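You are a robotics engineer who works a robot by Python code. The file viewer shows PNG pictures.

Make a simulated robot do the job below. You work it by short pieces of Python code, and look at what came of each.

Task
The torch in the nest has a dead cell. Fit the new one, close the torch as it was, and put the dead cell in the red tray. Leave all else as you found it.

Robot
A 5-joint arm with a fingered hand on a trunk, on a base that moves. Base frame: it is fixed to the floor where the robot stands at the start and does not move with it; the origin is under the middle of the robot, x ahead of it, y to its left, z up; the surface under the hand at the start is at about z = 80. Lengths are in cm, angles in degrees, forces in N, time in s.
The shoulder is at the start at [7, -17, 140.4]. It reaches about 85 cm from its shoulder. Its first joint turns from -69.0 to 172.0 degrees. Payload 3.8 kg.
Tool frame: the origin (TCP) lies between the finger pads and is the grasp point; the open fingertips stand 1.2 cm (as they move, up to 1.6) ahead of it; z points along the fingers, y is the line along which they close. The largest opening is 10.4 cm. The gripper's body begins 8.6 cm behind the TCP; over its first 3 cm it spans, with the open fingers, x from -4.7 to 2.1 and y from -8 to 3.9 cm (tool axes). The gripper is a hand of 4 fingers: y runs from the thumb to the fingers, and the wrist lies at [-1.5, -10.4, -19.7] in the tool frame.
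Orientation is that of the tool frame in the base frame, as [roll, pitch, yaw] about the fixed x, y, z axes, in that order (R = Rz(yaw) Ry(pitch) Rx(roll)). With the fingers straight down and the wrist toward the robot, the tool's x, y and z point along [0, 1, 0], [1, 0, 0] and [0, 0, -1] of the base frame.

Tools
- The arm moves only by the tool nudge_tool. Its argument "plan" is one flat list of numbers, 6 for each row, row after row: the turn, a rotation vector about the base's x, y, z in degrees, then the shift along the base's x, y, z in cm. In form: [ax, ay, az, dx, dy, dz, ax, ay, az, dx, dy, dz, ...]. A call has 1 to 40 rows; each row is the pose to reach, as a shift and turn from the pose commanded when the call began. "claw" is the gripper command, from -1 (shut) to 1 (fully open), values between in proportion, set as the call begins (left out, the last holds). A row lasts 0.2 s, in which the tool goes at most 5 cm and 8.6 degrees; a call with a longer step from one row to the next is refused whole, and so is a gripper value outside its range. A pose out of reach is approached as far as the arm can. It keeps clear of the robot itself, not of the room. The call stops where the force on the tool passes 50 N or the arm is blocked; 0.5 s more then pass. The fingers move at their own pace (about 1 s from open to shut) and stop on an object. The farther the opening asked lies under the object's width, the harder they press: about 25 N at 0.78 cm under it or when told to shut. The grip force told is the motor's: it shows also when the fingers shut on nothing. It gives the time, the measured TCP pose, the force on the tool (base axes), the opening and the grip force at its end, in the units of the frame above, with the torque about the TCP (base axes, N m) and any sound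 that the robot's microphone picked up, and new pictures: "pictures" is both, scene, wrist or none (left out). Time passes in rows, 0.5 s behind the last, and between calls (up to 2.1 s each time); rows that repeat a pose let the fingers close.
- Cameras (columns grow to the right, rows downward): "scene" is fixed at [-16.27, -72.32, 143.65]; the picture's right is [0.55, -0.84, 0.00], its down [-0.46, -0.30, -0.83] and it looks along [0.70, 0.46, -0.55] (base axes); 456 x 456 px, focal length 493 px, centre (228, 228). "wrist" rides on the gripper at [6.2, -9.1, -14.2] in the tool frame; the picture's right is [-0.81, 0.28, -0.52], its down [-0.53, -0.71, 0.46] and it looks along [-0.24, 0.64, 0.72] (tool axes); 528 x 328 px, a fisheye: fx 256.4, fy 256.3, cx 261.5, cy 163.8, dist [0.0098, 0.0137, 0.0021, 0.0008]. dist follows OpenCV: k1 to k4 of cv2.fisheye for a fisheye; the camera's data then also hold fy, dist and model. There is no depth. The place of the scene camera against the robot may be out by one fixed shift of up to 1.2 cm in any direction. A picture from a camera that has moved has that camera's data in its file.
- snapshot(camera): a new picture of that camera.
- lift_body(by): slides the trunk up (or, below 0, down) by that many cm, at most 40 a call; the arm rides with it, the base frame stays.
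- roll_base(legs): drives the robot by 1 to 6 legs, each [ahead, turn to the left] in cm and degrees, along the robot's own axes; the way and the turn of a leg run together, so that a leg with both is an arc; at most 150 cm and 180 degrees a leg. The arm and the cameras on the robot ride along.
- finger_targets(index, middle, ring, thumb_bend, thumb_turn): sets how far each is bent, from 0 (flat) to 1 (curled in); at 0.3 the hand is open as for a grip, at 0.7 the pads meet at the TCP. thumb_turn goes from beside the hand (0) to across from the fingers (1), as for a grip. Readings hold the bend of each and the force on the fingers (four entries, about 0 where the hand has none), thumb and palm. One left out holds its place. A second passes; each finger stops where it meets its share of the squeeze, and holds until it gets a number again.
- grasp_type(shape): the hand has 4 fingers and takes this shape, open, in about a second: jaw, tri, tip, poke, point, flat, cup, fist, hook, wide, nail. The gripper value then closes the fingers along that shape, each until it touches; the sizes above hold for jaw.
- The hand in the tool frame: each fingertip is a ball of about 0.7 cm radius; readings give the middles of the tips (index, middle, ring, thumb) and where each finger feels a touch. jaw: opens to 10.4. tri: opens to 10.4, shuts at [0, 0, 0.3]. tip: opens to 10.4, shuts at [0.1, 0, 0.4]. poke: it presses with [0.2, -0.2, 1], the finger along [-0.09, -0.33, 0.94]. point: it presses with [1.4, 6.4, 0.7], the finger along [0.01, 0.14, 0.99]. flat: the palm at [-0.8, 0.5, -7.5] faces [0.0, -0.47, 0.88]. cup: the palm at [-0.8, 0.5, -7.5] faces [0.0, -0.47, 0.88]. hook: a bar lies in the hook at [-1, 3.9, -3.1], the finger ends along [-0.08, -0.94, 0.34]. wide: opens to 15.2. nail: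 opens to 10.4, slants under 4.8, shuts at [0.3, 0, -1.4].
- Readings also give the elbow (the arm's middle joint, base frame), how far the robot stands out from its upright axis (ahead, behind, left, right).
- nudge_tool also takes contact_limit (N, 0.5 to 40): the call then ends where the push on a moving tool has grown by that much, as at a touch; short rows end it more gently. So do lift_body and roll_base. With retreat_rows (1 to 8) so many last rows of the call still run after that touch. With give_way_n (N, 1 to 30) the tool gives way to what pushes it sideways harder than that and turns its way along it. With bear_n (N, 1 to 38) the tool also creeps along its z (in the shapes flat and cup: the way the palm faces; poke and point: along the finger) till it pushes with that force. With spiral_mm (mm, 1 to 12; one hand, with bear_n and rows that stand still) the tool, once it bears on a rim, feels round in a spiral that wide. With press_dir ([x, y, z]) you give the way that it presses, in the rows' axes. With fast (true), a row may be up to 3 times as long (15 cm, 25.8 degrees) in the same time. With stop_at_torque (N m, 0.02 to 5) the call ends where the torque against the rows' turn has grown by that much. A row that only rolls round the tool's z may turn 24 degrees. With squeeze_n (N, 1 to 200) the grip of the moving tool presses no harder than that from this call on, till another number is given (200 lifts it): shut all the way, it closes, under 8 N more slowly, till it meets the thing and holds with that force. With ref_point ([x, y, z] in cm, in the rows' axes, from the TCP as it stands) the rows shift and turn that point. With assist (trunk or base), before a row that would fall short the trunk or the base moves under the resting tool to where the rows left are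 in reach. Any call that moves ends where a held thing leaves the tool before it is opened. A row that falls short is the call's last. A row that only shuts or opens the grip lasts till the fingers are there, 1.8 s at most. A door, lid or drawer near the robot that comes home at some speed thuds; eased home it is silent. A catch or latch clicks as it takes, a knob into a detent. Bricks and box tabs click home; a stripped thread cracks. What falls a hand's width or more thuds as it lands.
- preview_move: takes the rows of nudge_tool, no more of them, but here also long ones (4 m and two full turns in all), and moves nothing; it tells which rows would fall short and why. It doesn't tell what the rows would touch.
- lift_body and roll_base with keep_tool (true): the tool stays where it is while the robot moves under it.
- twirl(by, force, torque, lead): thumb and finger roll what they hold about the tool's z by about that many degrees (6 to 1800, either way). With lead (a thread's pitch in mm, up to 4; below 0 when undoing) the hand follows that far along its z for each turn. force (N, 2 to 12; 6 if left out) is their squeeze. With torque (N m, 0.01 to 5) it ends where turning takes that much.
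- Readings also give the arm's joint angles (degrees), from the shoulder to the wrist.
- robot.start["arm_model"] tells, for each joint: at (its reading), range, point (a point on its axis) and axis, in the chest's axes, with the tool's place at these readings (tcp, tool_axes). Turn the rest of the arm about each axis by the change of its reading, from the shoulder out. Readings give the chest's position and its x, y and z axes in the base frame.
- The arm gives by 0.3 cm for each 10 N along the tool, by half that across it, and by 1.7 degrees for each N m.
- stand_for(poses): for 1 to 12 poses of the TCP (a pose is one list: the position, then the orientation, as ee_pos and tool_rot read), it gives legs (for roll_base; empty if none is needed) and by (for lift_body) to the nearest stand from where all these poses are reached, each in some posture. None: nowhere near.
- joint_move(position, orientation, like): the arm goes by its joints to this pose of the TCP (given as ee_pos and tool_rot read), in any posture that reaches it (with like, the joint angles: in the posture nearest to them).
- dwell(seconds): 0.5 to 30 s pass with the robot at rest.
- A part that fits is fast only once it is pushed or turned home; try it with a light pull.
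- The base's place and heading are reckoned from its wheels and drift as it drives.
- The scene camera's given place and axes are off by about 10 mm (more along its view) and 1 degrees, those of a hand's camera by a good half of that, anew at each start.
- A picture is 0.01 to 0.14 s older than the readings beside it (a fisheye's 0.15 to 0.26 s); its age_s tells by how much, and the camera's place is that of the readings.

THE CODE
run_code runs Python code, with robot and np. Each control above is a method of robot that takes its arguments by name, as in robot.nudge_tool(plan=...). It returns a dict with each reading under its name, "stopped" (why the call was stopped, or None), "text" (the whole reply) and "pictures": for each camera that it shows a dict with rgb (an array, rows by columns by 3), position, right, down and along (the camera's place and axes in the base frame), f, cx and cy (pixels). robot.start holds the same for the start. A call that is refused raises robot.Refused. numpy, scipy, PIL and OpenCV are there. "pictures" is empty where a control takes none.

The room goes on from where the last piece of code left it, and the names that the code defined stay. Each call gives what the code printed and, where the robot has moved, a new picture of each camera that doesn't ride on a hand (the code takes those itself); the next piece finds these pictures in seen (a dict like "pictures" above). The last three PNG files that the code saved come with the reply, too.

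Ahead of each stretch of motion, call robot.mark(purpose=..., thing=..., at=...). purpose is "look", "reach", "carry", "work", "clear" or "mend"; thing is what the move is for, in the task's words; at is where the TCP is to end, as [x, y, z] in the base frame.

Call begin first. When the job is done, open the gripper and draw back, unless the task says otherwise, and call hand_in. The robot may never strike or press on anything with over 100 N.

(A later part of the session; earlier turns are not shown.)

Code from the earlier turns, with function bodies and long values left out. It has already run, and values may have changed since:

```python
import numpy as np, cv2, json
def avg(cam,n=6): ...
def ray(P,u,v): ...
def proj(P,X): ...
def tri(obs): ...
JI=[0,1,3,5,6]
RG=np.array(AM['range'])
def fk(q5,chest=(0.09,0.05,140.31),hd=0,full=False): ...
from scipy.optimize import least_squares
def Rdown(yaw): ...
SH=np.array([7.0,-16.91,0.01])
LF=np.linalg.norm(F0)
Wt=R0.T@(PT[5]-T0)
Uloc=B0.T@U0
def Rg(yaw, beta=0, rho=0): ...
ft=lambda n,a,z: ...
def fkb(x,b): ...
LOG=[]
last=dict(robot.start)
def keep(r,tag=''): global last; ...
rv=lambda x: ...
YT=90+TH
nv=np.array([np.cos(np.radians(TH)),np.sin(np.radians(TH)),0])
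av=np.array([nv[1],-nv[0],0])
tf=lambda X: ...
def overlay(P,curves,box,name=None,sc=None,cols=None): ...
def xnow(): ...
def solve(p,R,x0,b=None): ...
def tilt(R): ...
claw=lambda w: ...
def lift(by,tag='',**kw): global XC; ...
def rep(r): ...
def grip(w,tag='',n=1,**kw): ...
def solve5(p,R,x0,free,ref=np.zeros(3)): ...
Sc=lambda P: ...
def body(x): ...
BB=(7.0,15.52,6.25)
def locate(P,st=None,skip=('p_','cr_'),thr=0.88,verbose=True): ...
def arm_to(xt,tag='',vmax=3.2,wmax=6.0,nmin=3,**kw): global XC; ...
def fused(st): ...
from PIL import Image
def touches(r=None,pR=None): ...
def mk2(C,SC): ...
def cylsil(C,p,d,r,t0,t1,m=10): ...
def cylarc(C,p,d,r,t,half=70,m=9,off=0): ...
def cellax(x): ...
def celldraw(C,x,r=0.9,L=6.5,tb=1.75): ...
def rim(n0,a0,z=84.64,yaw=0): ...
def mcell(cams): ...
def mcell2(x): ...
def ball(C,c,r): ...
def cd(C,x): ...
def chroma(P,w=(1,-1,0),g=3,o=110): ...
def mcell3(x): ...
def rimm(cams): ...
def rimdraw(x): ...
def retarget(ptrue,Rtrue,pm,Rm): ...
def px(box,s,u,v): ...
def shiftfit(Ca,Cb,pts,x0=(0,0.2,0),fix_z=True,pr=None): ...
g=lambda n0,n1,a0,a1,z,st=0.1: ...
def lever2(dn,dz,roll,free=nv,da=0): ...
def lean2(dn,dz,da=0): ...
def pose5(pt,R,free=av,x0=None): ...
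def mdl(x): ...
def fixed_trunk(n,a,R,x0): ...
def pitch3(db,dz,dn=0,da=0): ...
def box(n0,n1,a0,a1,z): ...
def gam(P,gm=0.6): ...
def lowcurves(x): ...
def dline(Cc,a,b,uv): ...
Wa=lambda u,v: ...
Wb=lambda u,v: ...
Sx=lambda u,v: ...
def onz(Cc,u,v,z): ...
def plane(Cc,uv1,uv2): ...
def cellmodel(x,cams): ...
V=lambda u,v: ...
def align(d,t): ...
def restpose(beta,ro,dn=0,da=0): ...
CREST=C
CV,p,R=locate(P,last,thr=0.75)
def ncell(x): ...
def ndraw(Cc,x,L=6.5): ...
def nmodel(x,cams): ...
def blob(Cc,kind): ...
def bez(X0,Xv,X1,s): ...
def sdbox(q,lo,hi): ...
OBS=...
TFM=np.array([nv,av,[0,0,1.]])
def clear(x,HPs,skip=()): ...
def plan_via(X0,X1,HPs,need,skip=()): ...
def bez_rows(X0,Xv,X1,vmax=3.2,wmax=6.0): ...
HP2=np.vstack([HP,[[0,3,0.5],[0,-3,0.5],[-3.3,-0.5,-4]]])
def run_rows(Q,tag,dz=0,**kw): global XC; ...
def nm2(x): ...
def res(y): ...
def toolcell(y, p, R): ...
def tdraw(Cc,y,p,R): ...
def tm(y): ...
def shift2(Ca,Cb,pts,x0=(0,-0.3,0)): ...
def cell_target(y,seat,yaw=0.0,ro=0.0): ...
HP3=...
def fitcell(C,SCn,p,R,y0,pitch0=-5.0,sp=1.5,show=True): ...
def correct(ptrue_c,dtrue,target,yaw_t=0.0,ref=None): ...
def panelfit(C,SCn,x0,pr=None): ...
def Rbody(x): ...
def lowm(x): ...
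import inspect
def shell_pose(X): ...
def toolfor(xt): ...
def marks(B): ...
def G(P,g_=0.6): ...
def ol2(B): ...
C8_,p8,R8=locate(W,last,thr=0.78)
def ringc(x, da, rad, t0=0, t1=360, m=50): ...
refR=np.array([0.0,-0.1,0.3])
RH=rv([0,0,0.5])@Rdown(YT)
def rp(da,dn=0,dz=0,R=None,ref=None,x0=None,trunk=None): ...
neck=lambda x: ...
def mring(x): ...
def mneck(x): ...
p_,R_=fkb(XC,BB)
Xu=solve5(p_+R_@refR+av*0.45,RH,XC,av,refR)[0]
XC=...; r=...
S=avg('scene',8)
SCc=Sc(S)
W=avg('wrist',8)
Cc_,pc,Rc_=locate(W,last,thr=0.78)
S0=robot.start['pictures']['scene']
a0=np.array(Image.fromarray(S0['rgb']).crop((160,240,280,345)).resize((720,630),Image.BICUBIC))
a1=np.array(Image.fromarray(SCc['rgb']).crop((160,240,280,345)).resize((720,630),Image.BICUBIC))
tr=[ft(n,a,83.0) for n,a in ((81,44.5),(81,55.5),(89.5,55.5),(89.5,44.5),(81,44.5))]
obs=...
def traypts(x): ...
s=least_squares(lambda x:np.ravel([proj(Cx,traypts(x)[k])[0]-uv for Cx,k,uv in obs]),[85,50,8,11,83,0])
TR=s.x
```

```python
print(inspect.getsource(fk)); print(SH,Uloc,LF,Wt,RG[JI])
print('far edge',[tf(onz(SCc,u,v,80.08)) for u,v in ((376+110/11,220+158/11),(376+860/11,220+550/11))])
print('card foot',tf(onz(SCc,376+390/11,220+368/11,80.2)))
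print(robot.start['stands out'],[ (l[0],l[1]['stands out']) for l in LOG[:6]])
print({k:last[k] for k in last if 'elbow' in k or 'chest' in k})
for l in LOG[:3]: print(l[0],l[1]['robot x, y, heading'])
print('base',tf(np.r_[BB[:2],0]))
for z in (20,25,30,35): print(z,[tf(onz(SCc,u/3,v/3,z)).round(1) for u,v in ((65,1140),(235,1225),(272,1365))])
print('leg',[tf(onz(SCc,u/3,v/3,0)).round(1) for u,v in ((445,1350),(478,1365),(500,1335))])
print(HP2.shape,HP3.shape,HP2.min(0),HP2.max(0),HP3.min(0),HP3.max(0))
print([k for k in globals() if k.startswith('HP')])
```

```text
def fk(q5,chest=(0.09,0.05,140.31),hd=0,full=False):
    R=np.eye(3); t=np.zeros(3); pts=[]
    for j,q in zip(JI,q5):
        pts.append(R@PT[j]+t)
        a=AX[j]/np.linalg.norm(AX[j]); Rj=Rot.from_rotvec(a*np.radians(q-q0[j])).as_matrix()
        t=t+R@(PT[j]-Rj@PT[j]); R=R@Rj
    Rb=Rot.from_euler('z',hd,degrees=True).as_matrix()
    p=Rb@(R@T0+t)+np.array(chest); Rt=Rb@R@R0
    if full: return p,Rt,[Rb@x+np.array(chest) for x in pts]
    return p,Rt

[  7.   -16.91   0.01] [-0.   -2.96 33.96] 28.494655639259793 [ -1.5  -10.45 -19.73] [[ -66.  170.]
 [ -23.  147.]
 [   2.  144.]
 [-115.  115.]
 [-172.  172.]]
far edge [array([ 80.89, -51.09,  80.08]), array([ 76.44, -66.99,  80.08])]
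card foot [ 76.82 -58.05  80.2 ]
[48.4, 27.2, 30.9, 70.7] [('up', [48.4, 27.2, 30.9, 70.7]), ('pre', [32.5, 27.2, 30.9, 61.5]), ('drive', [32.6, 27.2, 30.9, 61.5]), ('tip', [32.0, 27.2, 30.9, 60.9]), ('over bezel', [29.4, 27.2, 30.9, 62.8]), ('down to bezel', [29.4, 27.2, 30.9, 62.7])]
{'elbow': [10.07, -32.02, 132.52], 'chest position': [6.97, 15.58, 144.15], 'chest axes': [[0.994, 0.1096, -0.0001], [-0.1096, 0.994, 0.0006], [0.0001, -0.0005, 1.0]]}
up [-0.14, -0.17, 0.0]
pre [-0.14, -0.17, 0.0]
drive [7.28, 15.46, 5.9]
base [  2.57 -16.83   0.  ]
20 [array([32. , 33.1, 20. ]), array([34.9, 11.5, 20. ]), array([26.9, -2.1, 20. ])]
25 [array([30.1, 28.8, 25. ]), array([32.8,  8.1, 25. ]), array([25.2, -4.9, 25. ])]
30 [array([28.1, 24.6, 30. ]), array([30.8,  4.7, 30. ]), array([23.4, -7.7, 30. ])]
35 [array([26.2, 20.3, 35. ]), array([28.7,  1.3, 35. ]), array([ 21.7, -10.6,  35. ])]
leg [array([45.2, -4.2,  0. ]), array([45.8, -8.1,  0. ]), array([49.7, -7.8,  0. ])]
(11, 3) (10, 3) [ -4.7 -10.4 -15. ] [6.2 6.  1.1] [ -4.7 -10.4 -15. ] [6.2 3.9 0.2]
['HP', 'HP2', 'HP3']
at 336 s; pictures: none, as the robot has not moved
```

```python
HD0=np.degrees(np.arctan2(nv[1],nv[0]))
def drive(b,legs,n=1):
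    x,y,h=b; out=[]
    for d,t in legs:
        for k in range(n):
            dd,tt=d/n,np.radians(t/n); ch=dd*np.sinc(tt/2/np.pi); hm=np.radians(h)+tt/2
            x+=ch*np.cos(hm); y+=ch*np.sin(hm); h+=t/n; out.append((x,y,h))
    return out
refC=np.array([0.2,0,-0.95]); CT_=ft(84.2,51.3,81.3)
def links(X,b):
    p,R,pts=fk(X[:5],(b[0],b[1],X[5]),b[2],full=True); return p,R,pts
def cardclear(Q):
    Q=np.atleast_2d(Q)@TFM.T
    dface=(70.6+0.59*(Q[:,2]-80)-Q[:,0])*0.86; dside=Q[:,1]-35.3; dtop=Q[:,2]-111
    return np.sqrt(np.maximum(dface,0)**2+np.maximum(dside,0)**2+np.maximum(dtop,0)**2)
def armclear(X,b):
    p,R,pts=links(X,b); fa=np.linspace(pts[2],pts[3],6); hand=np.linspace(pts[3],p+R@[-1,-1,-8],4)
    return min((cardclear(fa)-6).min(),(cardclear(hand)-5).min(),(cardclear(p+R@np.array([6.2,-9.1,-14.2]))-3.5).min())
def tray_opt(yawc,wturn=1.0,x0=None,rho_max=18):
    def un_(v): 
        legs=[[0,v[6]],[v[7],0],[0,v[8]]]; return v[:6],legs,drive(BB,legs)[-1]
    def f(v):
        X,legs,b=un_(v); p,R,pts=links(X,b); Rt=TFM@R; xa=Rt[:,0]
        yaw=np.degrees(np.arctan2(xa[0],-xa[1])); rho=np.degrees(np.arcsin(Rt[2,1])); bn=tf(np.r_[b[:2],0])[0]
        lim=np.minimum(X[:5]-RG[JI,0],RG[JI,1]-X[:5])
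        return np.r_[10*(p+R@refC-CT_),100*xa[2],0.5*(yaw-yawc),max(0,abs(rho)-rho_max),0.05*rho,3*max(0,bn-10.5),np.maximum(0,8-lim),max(0,30-X[2]),2*max(0,3-armclear(X,b)),max(0,112-X[5]),0.02*wturn*v[6],0.08*v[7],0.02*wturn*v[8]]
    s=least_squares(f,np.r_[-40,80,35,20,100,118,85,-22,-70] if x0 is None else x0); X,legs,b=un_(s.x); p,R,pts=links(X,b); Rt=TFM@R
    print('yaw',yawc,'cost %.1f'%s.cost,X.round(1),np.round(legs,1).tolist(),'base',tf(np.r_[b[:2],b[2]-HD0]).round(1),'yaw %.1f rho %.1f'%(np.degrees(np.arctan2(Rt[0,0],-Rt[1,0])),np.degrees(np.arcsin(Rt[2,1]))),'clr %.1f'%armclear(X,b),'wrist',tf(pts[3]).round(0),'elbow',tf(pts[2]).round(0))
    return s.x
for y in (0,20,35,50,65,80): tray_opt(y)
```

```text
yaw 0 cost 4.0 [-46.9  84.5  30.   27.6 116.3 112. ] [[0.0, 78.8], [-24.6, 0.0], [0.0, -56.0]] base [ 7.1  7.3 44.6] yaw 0.1 rho 12.4 clr 7.5 wrist [70. 53. 97.] elbow [ 47.  39. 108.]
yaw 20 cost 3.4 [-58.   84.3  30.   11.7 138.6 112. ] [[0.0, 75.9], [-21.3, 0.0], [0.0, -49.1]] base [ 5.4  4.3 48.6] yaw 20.1 rho 15.9 clr 3.1 wrist [69. 48. 96.] elbow [ 47.  34. 108.]
yaw 35 cost 12.1 [-58.2  62.1  29.9   0.5 143.1 124.3] [[0.0, 85.4], [-27.0, 0.0], [0.0, -41.2]] base [10.6  9.  66.1] yaw 30.0 rho 13.0 clr 1.6 wrist [71. 46. 97.] elbow [ 51.  33. 113.]
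yaw 50 cost 43.9 [-58.3  57.8  29.8  -8.9 148.5 124.9] [[0.0, 86.0], [-26.9, 0.0], [0.0, -37.5]] base [10.8  8.8 70.4] yaw 37.0 rho 18.6 clr 0.2 wrist [70. 43. 96.] elbow [ 51.  31. 113.]
yaw 65 cost 5.0 [ 55.5  47.4  30.  -74.4  52.4 111.9] [[0.0, 82.6], [-26.7, 0.0], [0.0, -79.9]] base [ 9.2  9.  24.6] yaw 65.1 rho -5.3 clr 2.9 wrist [ 79.  44. 101.] elbow [ 52.  36. 101.]
yaw 80 cost 5.3 [ 54.6  49.8  30.  -82.8  66.3 111.9] [[0.0, 84.6], [-28.1, 0.0], [0.0, -78.9]] base [10.5 10.1 27.5] yaw 79.9 rho -8.1 clr 2.9 wrist [ 81.  44. 101.] elbow [ 54.  36. 102.]
at 336 s; pictures: none, as the robot has not moved
```

```python
cD=ft(43.45,48.0,82.2); Xrest=np.array([-49.8,72.3,29.5,49.2,86,123.5])
for ro,be in ((0,0),(0,2),(-3,0),(3,0),(0,-2)):
    R_=rv(av*ro)@rv(nv*be)@Rdown(YT)
    try:
        X_=solve(cD-R_@refC,R_,Xrest); print(ro,be,tilt(R_).round(1),X_.round(1))
    except AssertionError as e: print(ro,be,'no',e)
XD=solve(cD-Rdown(YT)@refC,Rdown(YT),Xrest); XC=solve(*fused(last),xnow()); Xa=np.r_[XD[:5],XC[5]]
OBS.pop('bezel',None)
for s in np.linspace(0,1,11):
    X=XC+(Xa-XC)*s; print(round(s,1),tf(fkb(X,BB)[0]),round(clear(X,HP2),1))
```

```text
0 0 [0. 0. 0.] [-50.8  72.2  34.5  41.9  89.5 125.2]
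0 2 [ 0.  2. -0.] [-50.9  72.8  32.6  45.5  91.3 124.2]
-3 0 [ 3.  0. -0.] [-54.6  74.7  36.1  41.4  92.8 124.5]
3 0 [-3. -0. -0.] [-46.9  69.7  32.3  43.   86.1 125.9]
0 -2 [-0. -2. -0.] [-50.6  71.6  36.3  38.4  87.6 126.2]
0.0 [46.   27.29 89.81] 1.0
0.1 [45.99 29.67 90.06] 1.7
0.2 [45.91 32.02 90.5 ] 3.9
0.3 [45.78 34.33 91.12] 6.3
0.4 [45.6  36.59 91.91] 8.7
0.5 [45.36 38.78 92.89] 10.2
0.6 [45.07 40.89 94.03] 10.6
0.7 [44.73 42.89 95.34] 11.3
0.8 [44.35 44.79 96.8 ] 12.6
0.9 [43.92 46.56 98.41] 14.2
1.0 [ 43.45  48.2  100.15] 15.9
at 336 s; pictures: none, as the robot has not moved
```

```python
robot.mark(purpose="reach",thing="dead cell",at=[float(v) for v in fkb(XD,BB)[0]])
r=keep(robot.grasp_type(shape='nail'),'nail'); rep(r)
r=arm_to(Xa,'over dead cell',vmax=2.0,claw=claw(3.0),pictures='none')
assert not r['stopped']
r=lift(XD[5]+3.6-XC[5],'down to dead cell 1')
S=avg('scene',8); SCd=Sc(S); W=avg('wrist',8); Cd,pd_,Rd=locate(W,last,thr=0.75)
xc=np.array([43.45,48.0,82.2,0,0])
print('pinch point',tf(pd_+Rd@refC))
overlay(G(Cd,0.7),celldraw(Cd,xc),(170,130,350,290),'w.png',7)
overlay(G(SCd,0.7),celldraw(SCd,xc),(270,350,360,440),'s.png',12)
```

```text
[nail] t=337.0 stop=None cmd [46.   27.29 89.81] [-0.11  0.09 -0.54] meas [46.   27.28 89.83] [-0.11  0.09 -0.54] F(n,a,z) [-0.54 -0.06  0.3 ] T [-0.02 -0.03  0.02] w 9.77 gf 0.0 chest 144.15
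     tips [[0.02, 5.83, 0.24], [-0.83, -0.37, -4.64], [-2.53, -0.72, -5.53], [0.04, -5.86, 0.08]] ff [0.0, 0.0, 0.0, 0.0, 0.1, 0.0] {}
preview ok for dz [-0.5, -0.25, 0]
[over dead cell] t=345.8 stop=None cmd [43.45 48.2  99.9 ] [0. 0. 0.] meas [43.36 48.15 99.99] [ 0.17 -0.23 -0.02] F(n,a,z) [ 0.39 -0.11 -0.4 ] T [ 0.01 -0.02  0.  ] w 2.93 gf 0.1 chest 144.15
     tips [[0.17, 2.21, -1.38], [-1.0, -0.28, -4.75], [-2.53, -0.72, -5.53], [0.17, -2.29, -1.58]] ff [0.0, 0.0, 0.0, 0.1, 0.0, 0.0] {"joints allow a turn about the tool's z of": [0.0, 0.0]}
[down to dead cell 1] t=348.1 stop=None cmd [43.45 48.2  84.85] [0. 0. 0.] meas [43.4  48.2  84.97] [ 0.12 -0.25  0.01] F(n,a,z) [ 0.17 -0.15 -0.3 ] T [ 0.    0.   -0.01] w 2.93 gf 0.0 chest 129.34
     tips [[0.17, 2.21, -1.38], [-1.0, -0.28, -4.75], [-2.53, -0.72, -5.53], [0.17, -2.29, -1.58]] ff [0.0, 0.0, 0.0, 0.0, 0.1, 0.1] {}
locate 10 pts med 0.18 bad [] [43.37 48.4  84.99] [ 0.1  -0.25 -0.1 ] | reading [43.31 48.01 85.09] [ 0.12 -0.3  -0.09]
pinch point [43.37 48.2  85.94]
at 348 s; pictures: scene, w.png, s.png
```

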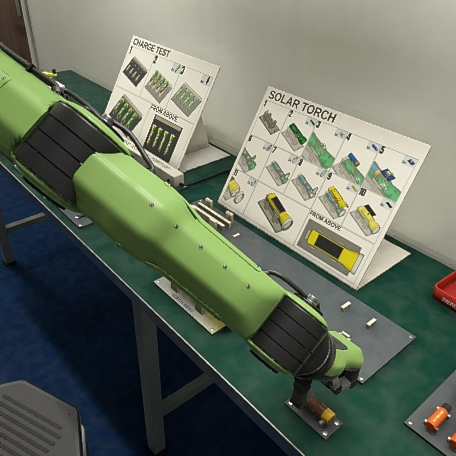

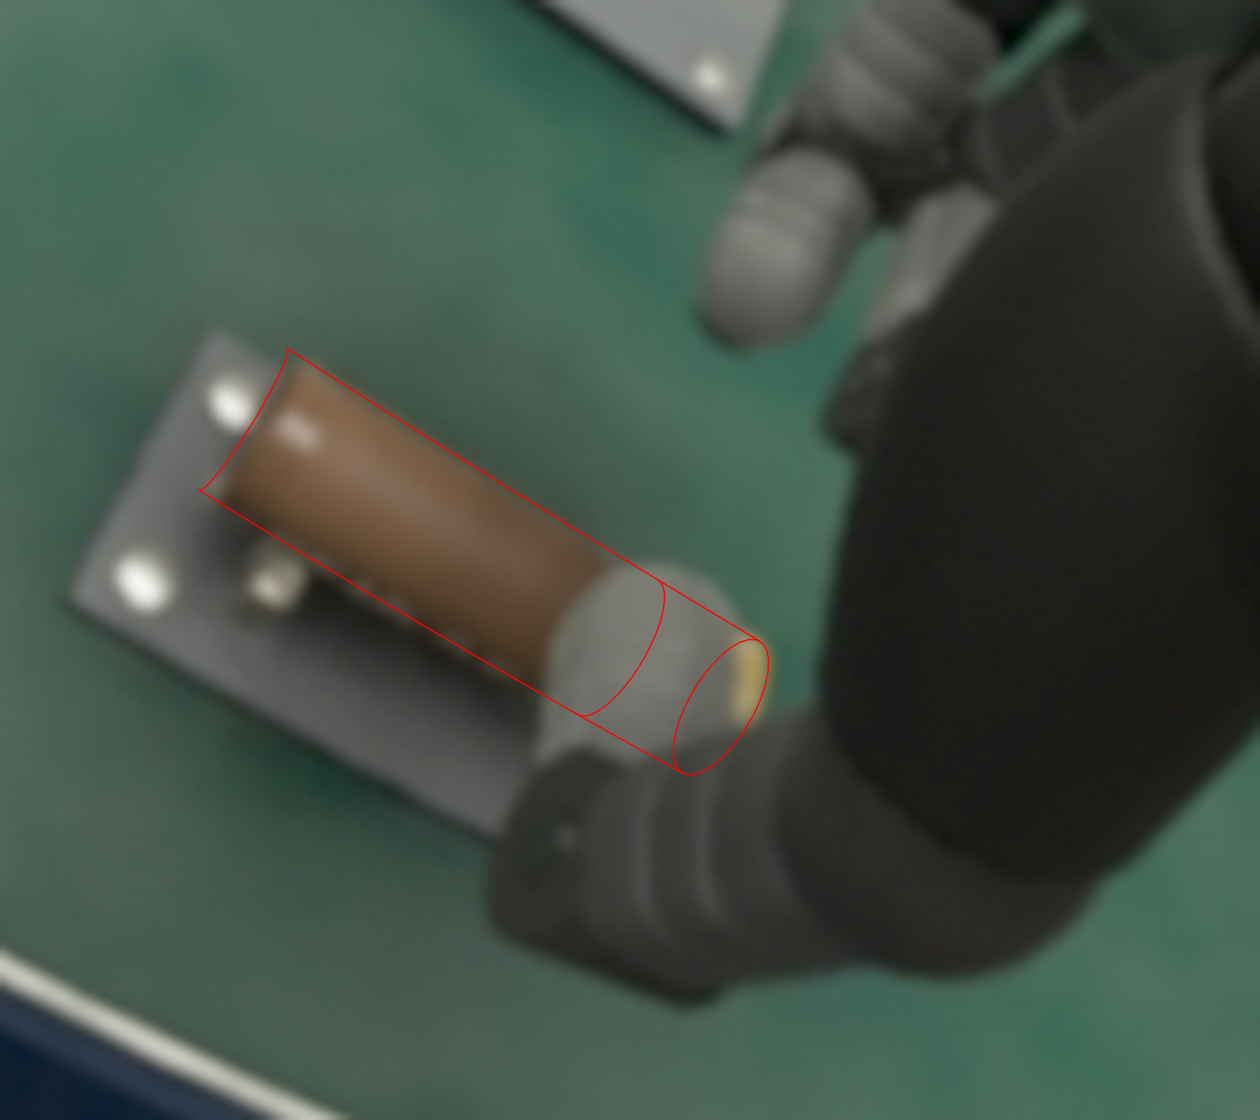

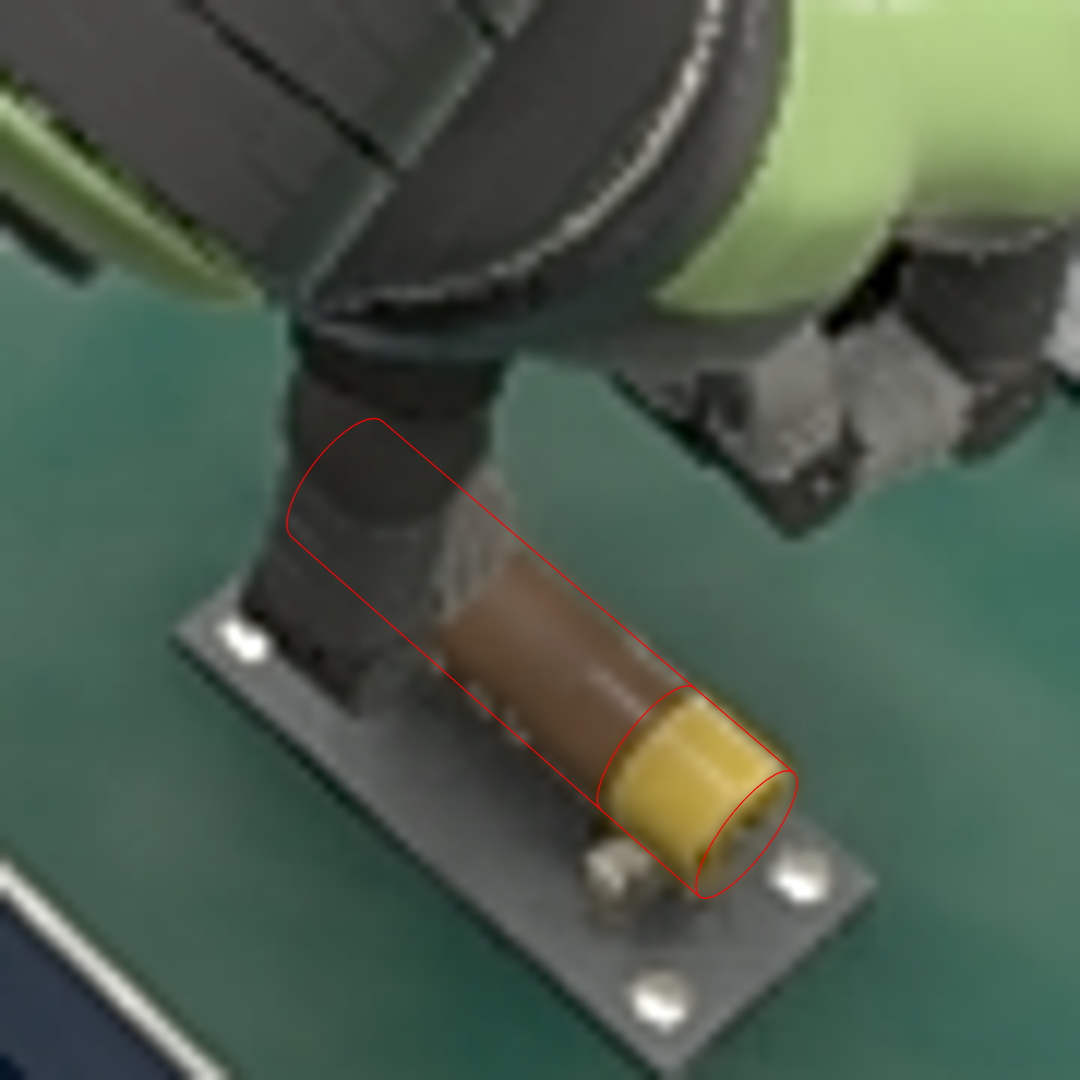

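```python
r=lift(-3.8,'down to dead cell 2',contact_limit=6)
assert not r['stopped']
r=grip(None,'pinch dead cell',n=4,squeeze_n=16,pictures='none'); touches()
assert 0.8<r['grip_width']<1.9
robot.mark(purpose="carry",thing="dead cell",at=[float(v) for v in ft(84.2,51.3,80.6)])
r=lift(22.0,'lift dead cell'); touches()
S=avg('scene',8); SCe=Sc(S); W=avg('wrist',8); Ce,pe,Re=locate(W,last,thr=0.75)
xc=np.r_[tf(pe+Re@refC),0,0]
overlay(G(Ce,0.7),celldraw(Ce,xc),(170,130,380,300),'w.png',6)
uv=proj(SCe,pe)[0].astype(int)
overlay(G(SCe,0.7),celldraw(SCe,xc),(uv[0]-50,uv[1]-60,uv[0]+50,uv[1]+30),'s.png',12)
```

```text
[down to dead cell 2] t=351.0 stop=None cmd [43.45 48.2  81.05] [0. 0. 0.] meas [43.37 48.13 81.14] [ 0.13 -0.25  0.01] F(n,a,z) [ 0.41 -0.01  0.9 ] T [-0.01 -0.01  0.  ] w 2.93 gf 0.0 chest 125.49
     tips [[0.17, 2.21, -1.38], [-1.0, -0.28, -4.75], [-2.53, -0.72, -5.53], [0.17, -2.29, -1.58]] ff [0.0, 0.0, 0.1, 0.0, 0.1, 0.1] {}
[pinch dead cell] t=352.9 stop=None cmd [43.45 48.2  81.05] [0. 0. 0.] meas [43.37 48.16 81.15] [ 0.07 -0.31  0.18] F(n,a,z) [-0.07  0.12  2.7 ] T [-0.01 -0.03 -0.09] w 1.04 gf 16.1 chest 125.49
     tips [[0.68, 1.16, -1.31], [-0.78, -0.29, -5.41], [-2.46, -0.52, -6.28], [0.4, -1.53, -1.55]] ff [15.8, 0.0, 0.1, 0.0, 14.8, 0.0] {'mean force': [0.42, -0.3, 0.52], 'touch': [[0.69, 0.67, -0.91], None, None, [0.52, -1.0, -0.98]], "joints allow a turn about the tool's z of": [0.0, 0.0]}
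    I  15.8 N tip [44.54 47.48 82.46] off [-0.49 -0.01 -0.4 ]
    M   0.0 N tip [43.09 48.91 86.57] off None
    R   0.1 N tip [42.85 50.59 87.45] off None
    T  14.8 N tip [41.85 47.75 82.7 ] off [ 0.53 -0.12 -0.57]
[lift dead cell] t=356.0 stop=None cmd [ 43.45  48.2  103.05] [0. 0. 0.] meas [ 43.39  48.21 103.06] [ 0.2  -0.09 -0.04] F(n,a,z) [-0.39  0.84 -0.4 ] T [ 0.01 -0.04 -0.01] w 0.98 gf 15.9 chest 147.26
     tips [[0.35, 1.21, -1.27], [-0.73, -0.18, -5.91], [-2.49, -0.38, -6.58], [0.37, -1.52, -1.4]] ff [15.8, 0.0, 0.0, 0.0, 16.1, 0.0] {'touch': [[0.3, 0.69, -1.04], None, None, [0.15, -0.94, -0.94]]}
    I  15.8 N tip [ 44.61  47.86 104.33] off [-0.52  0.05 -0.23]
    M   0.0 N tip [ 43.24  48.94 108.97] off None
    R   0.0 N tip [ 43.04  50.7  109.65] off None
    T  16.1 N tip [ 41.88  47.84 104.47] off [ 0.58  0.22 -0.46]
locate 18 pts med 0.14 bad [('m2', np.float64(4.2))] [ 43.42  48.27 103.09] [ 0.14 -0.17 -0.04] | reading [ 43.44  48.13 102.92] [ 0.11 -0.05 -0.18]
at 356 s; pictures: scene, w.png, s.png
```

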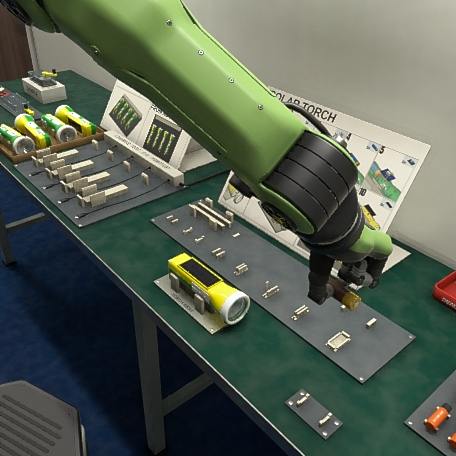

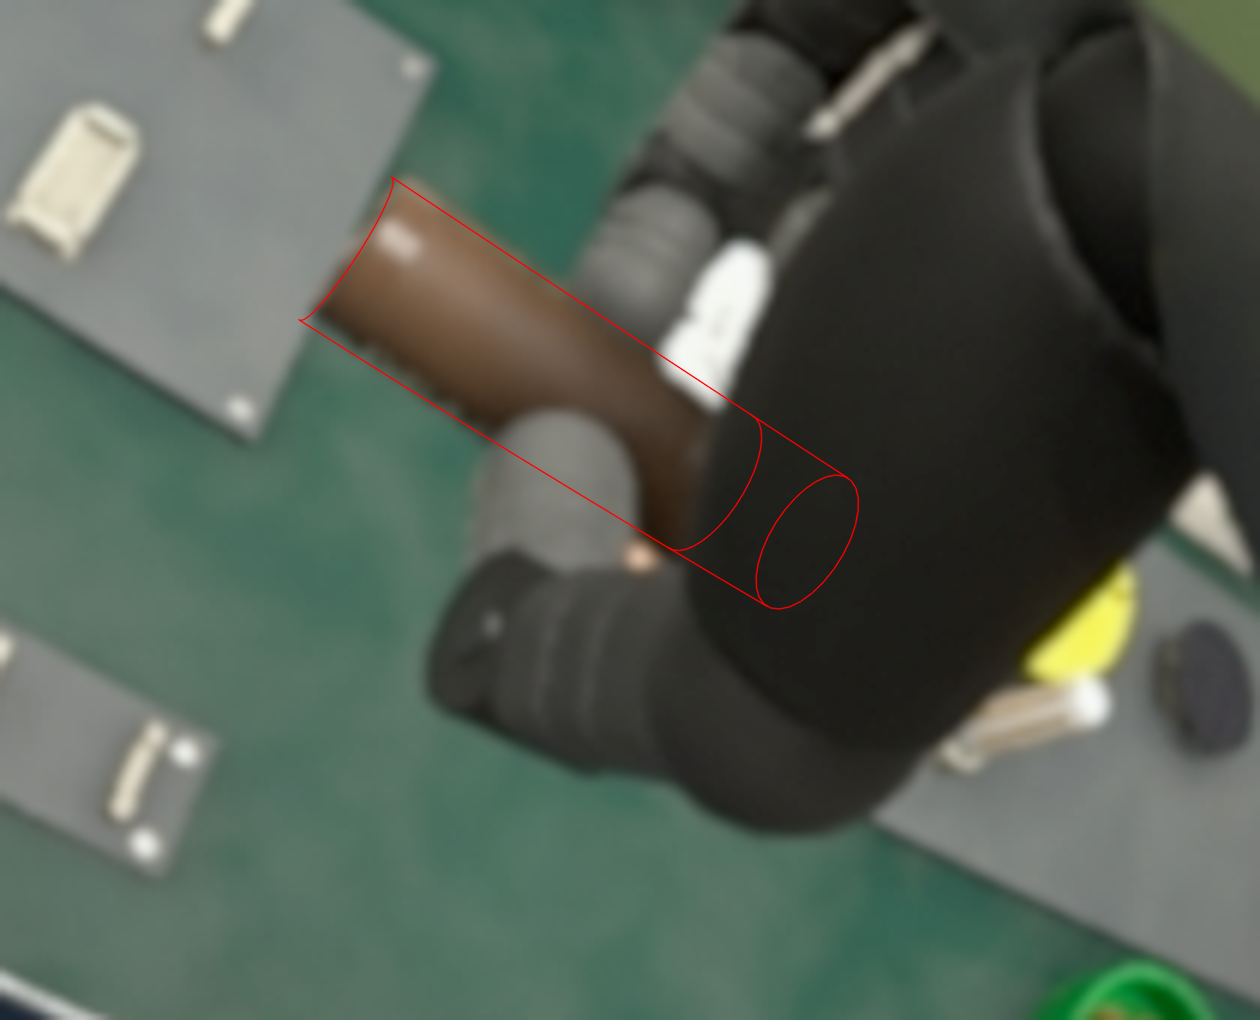

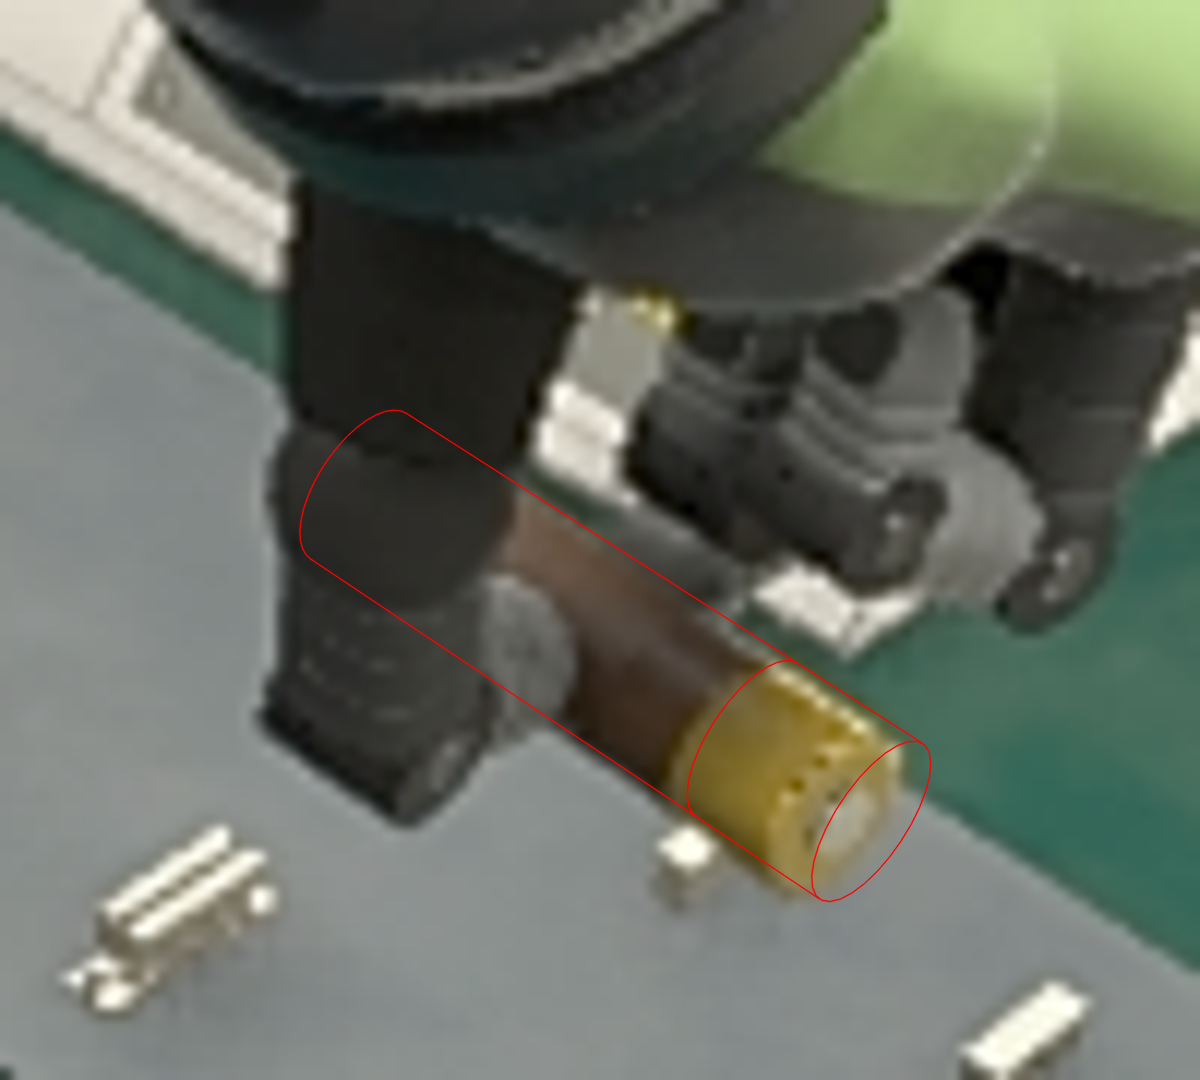

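```python
def onx(Cx,u,v,x):
    d=ray(Cx,u,v); d=np.ravel(d); o=Re.T@(Cx['position']-pe); dd=Re.T@d; return (o+dd*(x-o[0])/dd[0]).round(2)
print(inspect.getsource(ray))
wx=lambda u,v:(170+u/6,130+v/6); sx=lambda u,v:(uv[0]-50+u/12,uv[1]-60+v/12)
print('thumb IP pin (wrist)',onx(Ce,*wx(492,623),1.3),' (scene)',onx(SCe,*sx(432,760),-0.6))
print('thumb knuckle low (scene)',onx(SCe,*sx(405,828),-0.5),onx(SCe,*sx(258,715),1.3),'wrist',onx(Ce,*wx(430,700),1.3))
print('index DIP (wrist)',onx(Ce,*wx(620,185),1.0),'PIP',onx(Ce,*wx(740,10),1.2))
print(LOG[153][1]['joint angles'],LOG[153][1]['chest position'])
for y in (70,80,90,100): v=tray_opt(y,x0=np.r_[55,50,30,-83,66,112,85,-28,-79])
for y in (-20,-40,-60): v=tray_opt(y,x0=np.r_[-45,80,30,40,90,112,80,-45,-30])
```

```text
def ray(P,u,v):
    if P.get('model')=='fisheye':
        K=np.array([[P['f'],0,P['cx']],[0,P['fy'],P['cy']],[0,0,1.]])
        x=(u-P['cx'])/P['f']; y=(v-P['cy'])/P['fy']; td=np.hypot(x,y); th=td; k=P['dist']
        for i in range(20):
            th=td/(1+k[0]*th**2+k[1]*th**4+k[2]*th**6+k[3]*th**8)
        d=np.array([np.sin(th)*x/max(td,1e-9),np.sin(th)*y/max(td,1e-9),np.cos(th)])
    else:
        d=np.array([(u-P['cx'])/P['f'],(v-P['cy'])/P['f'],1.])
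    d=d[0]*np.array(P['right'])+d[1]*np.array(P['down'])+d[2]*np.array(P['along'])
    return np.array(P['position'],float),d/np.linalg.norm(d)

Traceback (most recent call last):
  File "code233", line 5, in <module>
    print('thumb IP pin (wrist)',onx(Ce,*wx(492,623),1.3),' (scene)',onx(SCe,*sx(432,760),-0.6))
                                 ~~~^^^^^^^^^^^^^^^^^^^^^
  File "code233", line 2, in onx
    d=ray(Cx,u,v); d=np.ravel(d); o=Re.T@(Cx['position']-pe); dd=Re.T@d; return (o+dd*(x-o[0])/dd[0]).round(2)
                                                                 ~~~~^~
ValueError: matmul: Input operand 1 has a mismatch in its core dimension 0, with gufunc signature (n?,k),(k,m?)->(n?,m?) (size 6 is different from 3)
at 356 s; pictures: none, as the robot has not moved
```

```python
def onx(Cx,u,v,x):
    o,d=ray(Cx,u,v); o=Re.T@(o-pe); dd=Re.T@d; return (o+dd*(x-o[0])/dd[0]).round(2)
print('thumb IP pin (wrist)',onx(Ce,*wx(492,623),1.3),' (scene)',onx(SCe,*sx(432,760),-0.6))
print('thumb knuckle low (scene)',onx(SCe,*sx(405,828),-0.5),onx(SCe,*sx(258,715),1.3),'wrist',onx(Ce,*wx(430,700),1.3))
print('index DIP (wrist)',onx(Ce,*wx(620,185),1.0),'PIP',onx(Ce,*wx(740,10),1.2))
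print(LOG[153][1]['joint angles'],LOG[153][1]['chest position'])
for y in (70,80,90,100): v=tray_opt(y,x0=np.r_[55,50,30,-83,66,112,85,-28,-79])
for y in (-20,-40,-60): v=tray_opt(y,x0=np.r_[-45,80,30,40,90,112,80,-45,-30])
```

```text
thumb IP pin (wrist) [ 1.3  -3.94 -2.99]  (scene) [-0.6  -3.83 -2.2 ]
thumb knuckle low (scene) [-0.5  -3.94 -1.33] [ 1.3  -4.05 -1.58] wrist [ 1.3  -4.54 -2.27]
index DIP (wrist) [ 1.    2.42 -1.6 ] PIP [ 1.2   3.68 -3.72]
[11.6, 38.0, 0.0, 63.0, 0.0, -79.7, 100.8] [7.06, 15.45, 137.86]
yaw 70 cost 4.9 [ 54.3  49.3  30.  -76.3  57.2 111.9] [[0.0, 83.4], [-26.5, 0.0], [0.0, -78.9]] base [ 9.6  8.8 26.3] yaw 69.8 rho -5.2 clr 2.9 wrist [ 80.  44. 101.] elbow [ 52.  35. 101.]
yaw 80 cost 5.3 [ 54.6  49.8  30.  -82.8  66.3 111.9] [[0.0, 84.6], [-28.1, 0.0], [0.0, -78.9]] base [10.5 10.1 27.5] yaw 79.9 rho -8.1 clr 2.9 wrist [ 81.  44. 101.] elbow [ 54.  36. 102.]
yaw 90 cost 5.7 [ 54.6  50.3  29.9 -88.9  76.9 111.9] [[0.0, 83.1], [-30.8, 0.0], [0.0, -74.9]] base [10.5 12.9 30. ] yaw 89.8 rho -9.7 clr 2.9 wrist [ 82.  44. 102.] elbow [ 55.  37. 102.]
yaw 100 cost 6.1 [ 54.6  50.6  29.9 -94.5  87.8 111.9] [[0.0, 81.9], [-33.5, 0.0], [0.0, -71.3]] base [10.5 15.8 32.4] yaw 99.8 rho -10.4 clr 2.9 wrist [ 84.  44. 102.] elbow [ 56.  38. 102.]
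yaw -20 cost 4.8 [-46.1  85.8  30.   43.8 102.3 112. ] [[0.0, 83.5], [-28.4, 0.0], [0.0, -62.5]] base [10.1 10.6 42.9] yaw -19.8 rho 8.1 clr 11.6 wrist [73. 57. 98.] elbow [ 50.  43. 108.]
yaw -40 cost 6.0 [-48.5  87.3  30.   55.6  92.3 111.9] [[0.0, 81.1], [-35.4, 0.0], [0.0, -56.7]] base [10.5 17.6 46.3] yaw -39.7 rho 4.5 clr 12.9 wrist [76. 60. 99.] elbow [ 53.  47. 109.]
yaw -60 cost 7.6 [-57.7  92.3  30.   64.3  85.4 111.9] [[0.0, 78.9], [-42.7, 0.0], [0.0, -49.2]] base [10.5 25.1 51.5] yaw -59.7 rho -4.6 clr 12.0 wrist [ 81.  60. 101.] elbow [ 56.  49. 110.]
at 356 s; pictures: none, as the robot has not moved
```

```python
def hand_sph(dl):
    S_=[]
    for A,B,ra,rb in (((0.35,-1.52-dl,-1.4),(0.35,-3.85-dl,-2.4),0.8,1.05),((0.35,-3.85-dl,-2.4),(0.2,-3.5-dl,-5.5),1.05,1.2),((0.35,1.21+dl,-1.27),(0.3,2.5+dl,-2.0),0.7,0.8),((0.3,2.5+dl,-2.0),(0.3,3.9+dl,-4.2),0.8,0.9)):
        for s in np.linspace(0,1,4): S_.append(np.r_[np.array(A)*(1-s)+np.array(B)*s,ra*(1-s)+rb*s])
    S_+= [[-0.8,0.6,-3.6,0.8],[-2.5,0.6,-4.2,0.8]]
    return np.array(S_)
t_=np.linspace(0,2*np.pi,12,endpoint=False)
CELLP=np.array([[0.25+s*3.25,0.9*np.cos(t)-0.1,-0.95+0.9*np.sin(t),0] for s in(1,-1) for t in t_])
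def trayclear(p,R,tr,dl=0.4,wall=0.25):
    S_=np.vstack([hand_sph(dl),CELLP]); Q=(p+S_[:,:3]@R.T-ft(tr[0],tr[1],0))@rv([0,0,tr[5]])@TFM.T
    din=np.minimum(tr[2]/2-wall-abs(Q[:,0]),tr[3]/2-wall-abs(Q[:,1])); up=Q[:,2]-tr[4]
    d=np.where(up>0,np.hypot(np.maximum(din,0),up),din); return (d-S_[:,3]).min()
def depth(yaw,rho,tr,marg=0.3):
    R_=Rg(YT-yaw,0,0); R_=rv(R_[:,0]*rho)@R_
    if (TFM@R_)[2,1]*rho<0: R_=rv(R_[:,0]*-2*rho)@R_
    best=None
    for z in np.arange(81.25,84,0.1):
        c=max((trayclear(ft(tr[0]+dn,tr[1]+da,z)-R_@refC,R_,tr),dn,da) for dn in np.arange(-1,1.6,0.15) for da in (-1,-0.5,0,0.5,1))
        if c[0]>marg: return round(z-81.25,1),np.round(c,2)
for yaw,rho in ((0,12),(0,0),(20,16),(-20,8),(-40,4.5),(-50,0),(-60,-4.6),(70,-5),(90,-10)): print(yaw,rho,depth(yaw,rho,TR),depth(yaw,rho,TR,0.15))
```

```text
0 12 (np.float64(2.3), array([0.39, 1.55, 1.  ])) (np.float64(2.1), array([0.21, 1.55, 1.  ]))
0 0 (np.float64(1.7), array([0.37, 0.35, 1.  ])) (np.float64(1.5), array([ 0.2,  0.5, -1. ]))
20 16 (np.float64(2.4), array([0.34, 1.55, 1.  ])) (np.float64(2.2), array([0.19, 1.55, 1.  ]))
-20 8 (np.float64(1.9), array([0.32, 1.25, 1.  ])) (np.float64(1.6), array([0.16, 1.4 , 1.  ]))
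-40 4.5 (np.float64(1.6), array([0.3, 0.5, 0. ])) (np.float64(1.4), array([ 0.18,  0.65, -1.  ]))
-50 0 (np.float64(1.1), array([ 0.34,  0.2 , -1.  ])) (np.float64(0.5), array([0.16, 0.35, 0.  ]))
-60 -4.6 (np.float64(2.1), array([0.32, 0.05, 1.  ])) (np.float64(0.0), array([0.22, 0.05, 0.5 ]))
70 -5 (np.float64(2.3), array([ 0.32,  0.05, -1.  ])) (np.float64(0.7), array([ 0.16,  0.05, -1.  ]))
90 -10 (np.float64(2.6), array([ 0.31, -0.1 ,  1.  ])) (np.float64(0.0), array([ 0.2, -0.1,  0. ]))
at 356 s; pictures: none, as the robot has not moved
```

```python
v=tray_opt(-52,x0=np.r_[-52,90,30,60,88,112,80,-40,-52],rho_max=2)
XT=v[:6]; legs=[[0,round(v[6])],[round(v[7],1),0],[0,round(v[8])]]; print(legs)
XC=solve(*fused(last),xnow())
def roomclear(X,b):
    p,R,pts=links(X,b); H=np.vstack([HP3,CELLP[:,:3]])@R.T+p
    Q=np.vstack([H,np.linspace(pts[2],pts[3],5)])@TFM.T; rad=np.r_[np.full(len(H),1.0),np.full(5,6.0)]
    dface=(70.6+0.59*(Q[:,2]-80)-Q[:,0])*0.86; d=np.sqrt(np.maximum(dface,0)**2+np.maximum(Q[:,1]-35.3,0)**2+np.maximum(Q[:,2]-112,0)**2)
    return min((d-rad).min(),(91.6-Q[:,0]-rad).min())
for el in (30,55,65,75,85):
    Xk=np.r_[XT[:2],el,XT[3]-(el-XT[2]),XT[4],XC[5]]
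    bs=[BB]+drive(BB,legs,12); p,R=fkb(Xk,BB); pE,RE=fkb(Xk,bs[-1])
    print(el,'now',tf(p),tilt(R).round(0),'end',tf(pE),'min clear %.1f'%min(roomclear(Xk,b) for b in bs))
Image.fromarray(G(Ce,0.7)['rgb']).resize((1320,820),Image.BICUBIC).save('w.png')
print('card top',tf(tri([(SCe,(430,146)),]) ) if False else '')
```

```text
yaw -52 cost 6.9 [-53.   89.7  30.   61.3  87.9 111.9] [[0.0, 79.6], [-40.0, 0.0], [0.0, -52.0]] base [10.5 22.3 49.5] yaw -51.7 rho 0.0 clr 12.5 wrist [ 79.  61. 100.] elbow [ 55.  49. 109.]
[[0, 80], [np.float64(-40.0), 0], [0, -52]]
30 now [ 54.49  43.17 115.47] [ -0.  -0. -24.] end [ 84.79  50.92 115.47] min clear -3.6
55 now [ 57.32  34.13 107.58] [ -0.  -0. -24.] end [ 83.05  41.6  107.58] min clear -1.0
65 now [ 57.47  29.74 105.26] [ -0.  -0. -24.] end [ 81.12  37.66 105.26] min clear -1.0
75 now [ 57.05  25.1  103.54] [ -0.  -0. -24.] end [ 78.57  33.76 103.54] min clear 0.8
85 now [ 56.05  20.35 102.46] [ -0.  -0. -24.] end [ 75.46  30.04 102.46] min clear 3.4
card top
at 356 s; pictures: w.png
```

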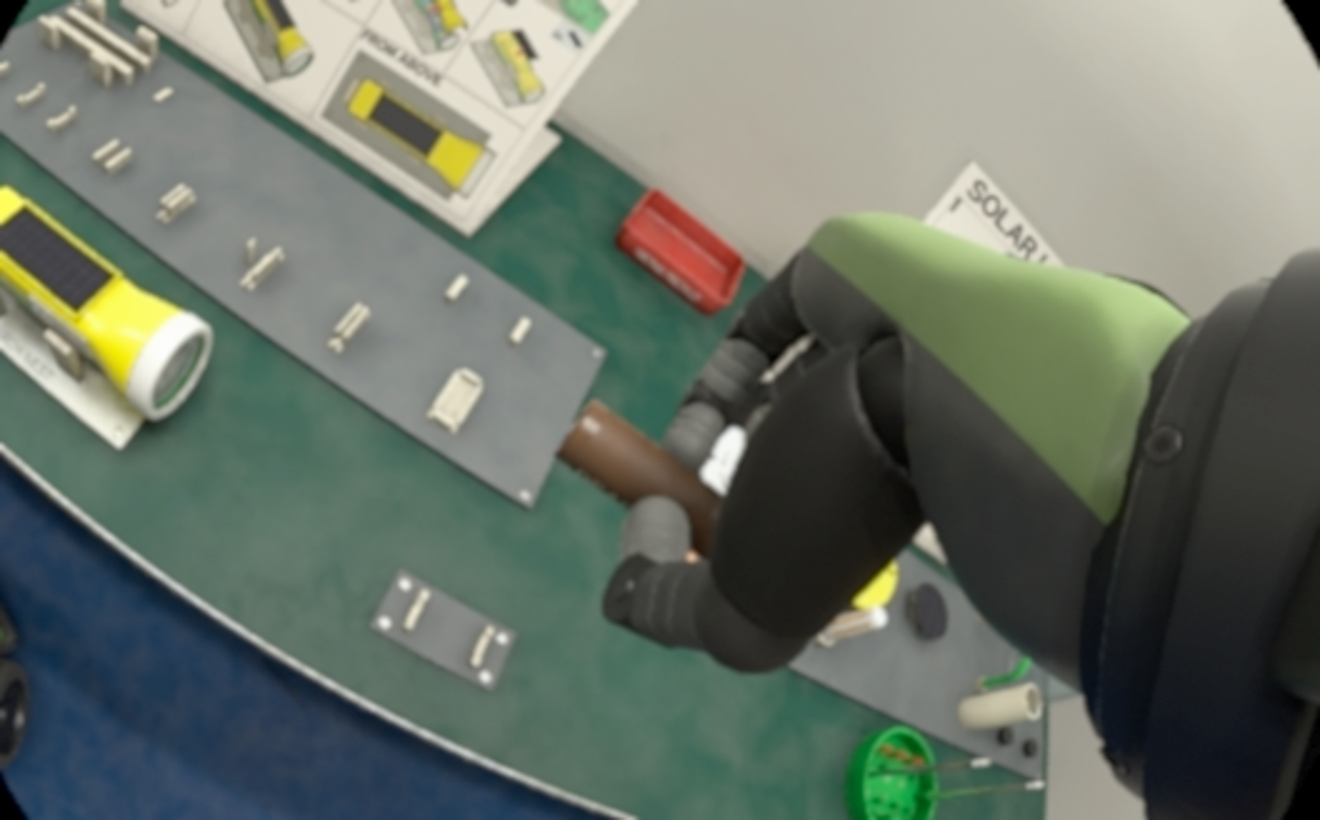

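```python
def oncard(Cx,u,v,n0=70.6):
    o,d=ray(Cx,u,v); o=TFM@o; d=TFM@d; t=(n0+0.59*(o[2]-80)-o[0])/(d[0]-0.59*d[2]); return (o+d*t).round(1)
print('card2 TL',oncard(Ce,389.2,64.8),'left edge',oncard(Ce,370,86),oncard(Ce,*wx(820,128)),oncard(Ce,*wx(920,35)))
print('card1 TR',oncard(SCe,431.3,145.7),'TL',oncard(SCe,269,86))
print('right mat corner',onz(SCe,1212/3,1270/3,80.45),'cup',onz(Ce,358,312,84),'tube',onz(Ce,400,283,83))
overlay(G(Ce,0.7),[np.array([traypts(TR)[k] for k in ('nl','fl','fr','nr','nl')])],(235,60,315,135),'w.png',14,[(0,255,255)])
overlay(G(CREST,0.7),[],(260,0,528,328),'w2.png',4)
overlay(G(Cd,0.7),[],(260,0,528,328),'w3.png',4)
```

```text
card2 TL [ 86.2  64.1 106.4] left edge [ 82.9  63.6 100.8] [73.1 62.  84.2] [75.5 62.7 88.3]
card1 TR [ 86.   34.9 106.1] TL [ 86.   -7.1 106.2]
right mat corner [52.1  57.66 80.45] cup [45.59 83.19 84.  ] tube [ 57.02 100.29  83.  ]
at 356 s; pictures: w.png, w2.png, w3.png
```

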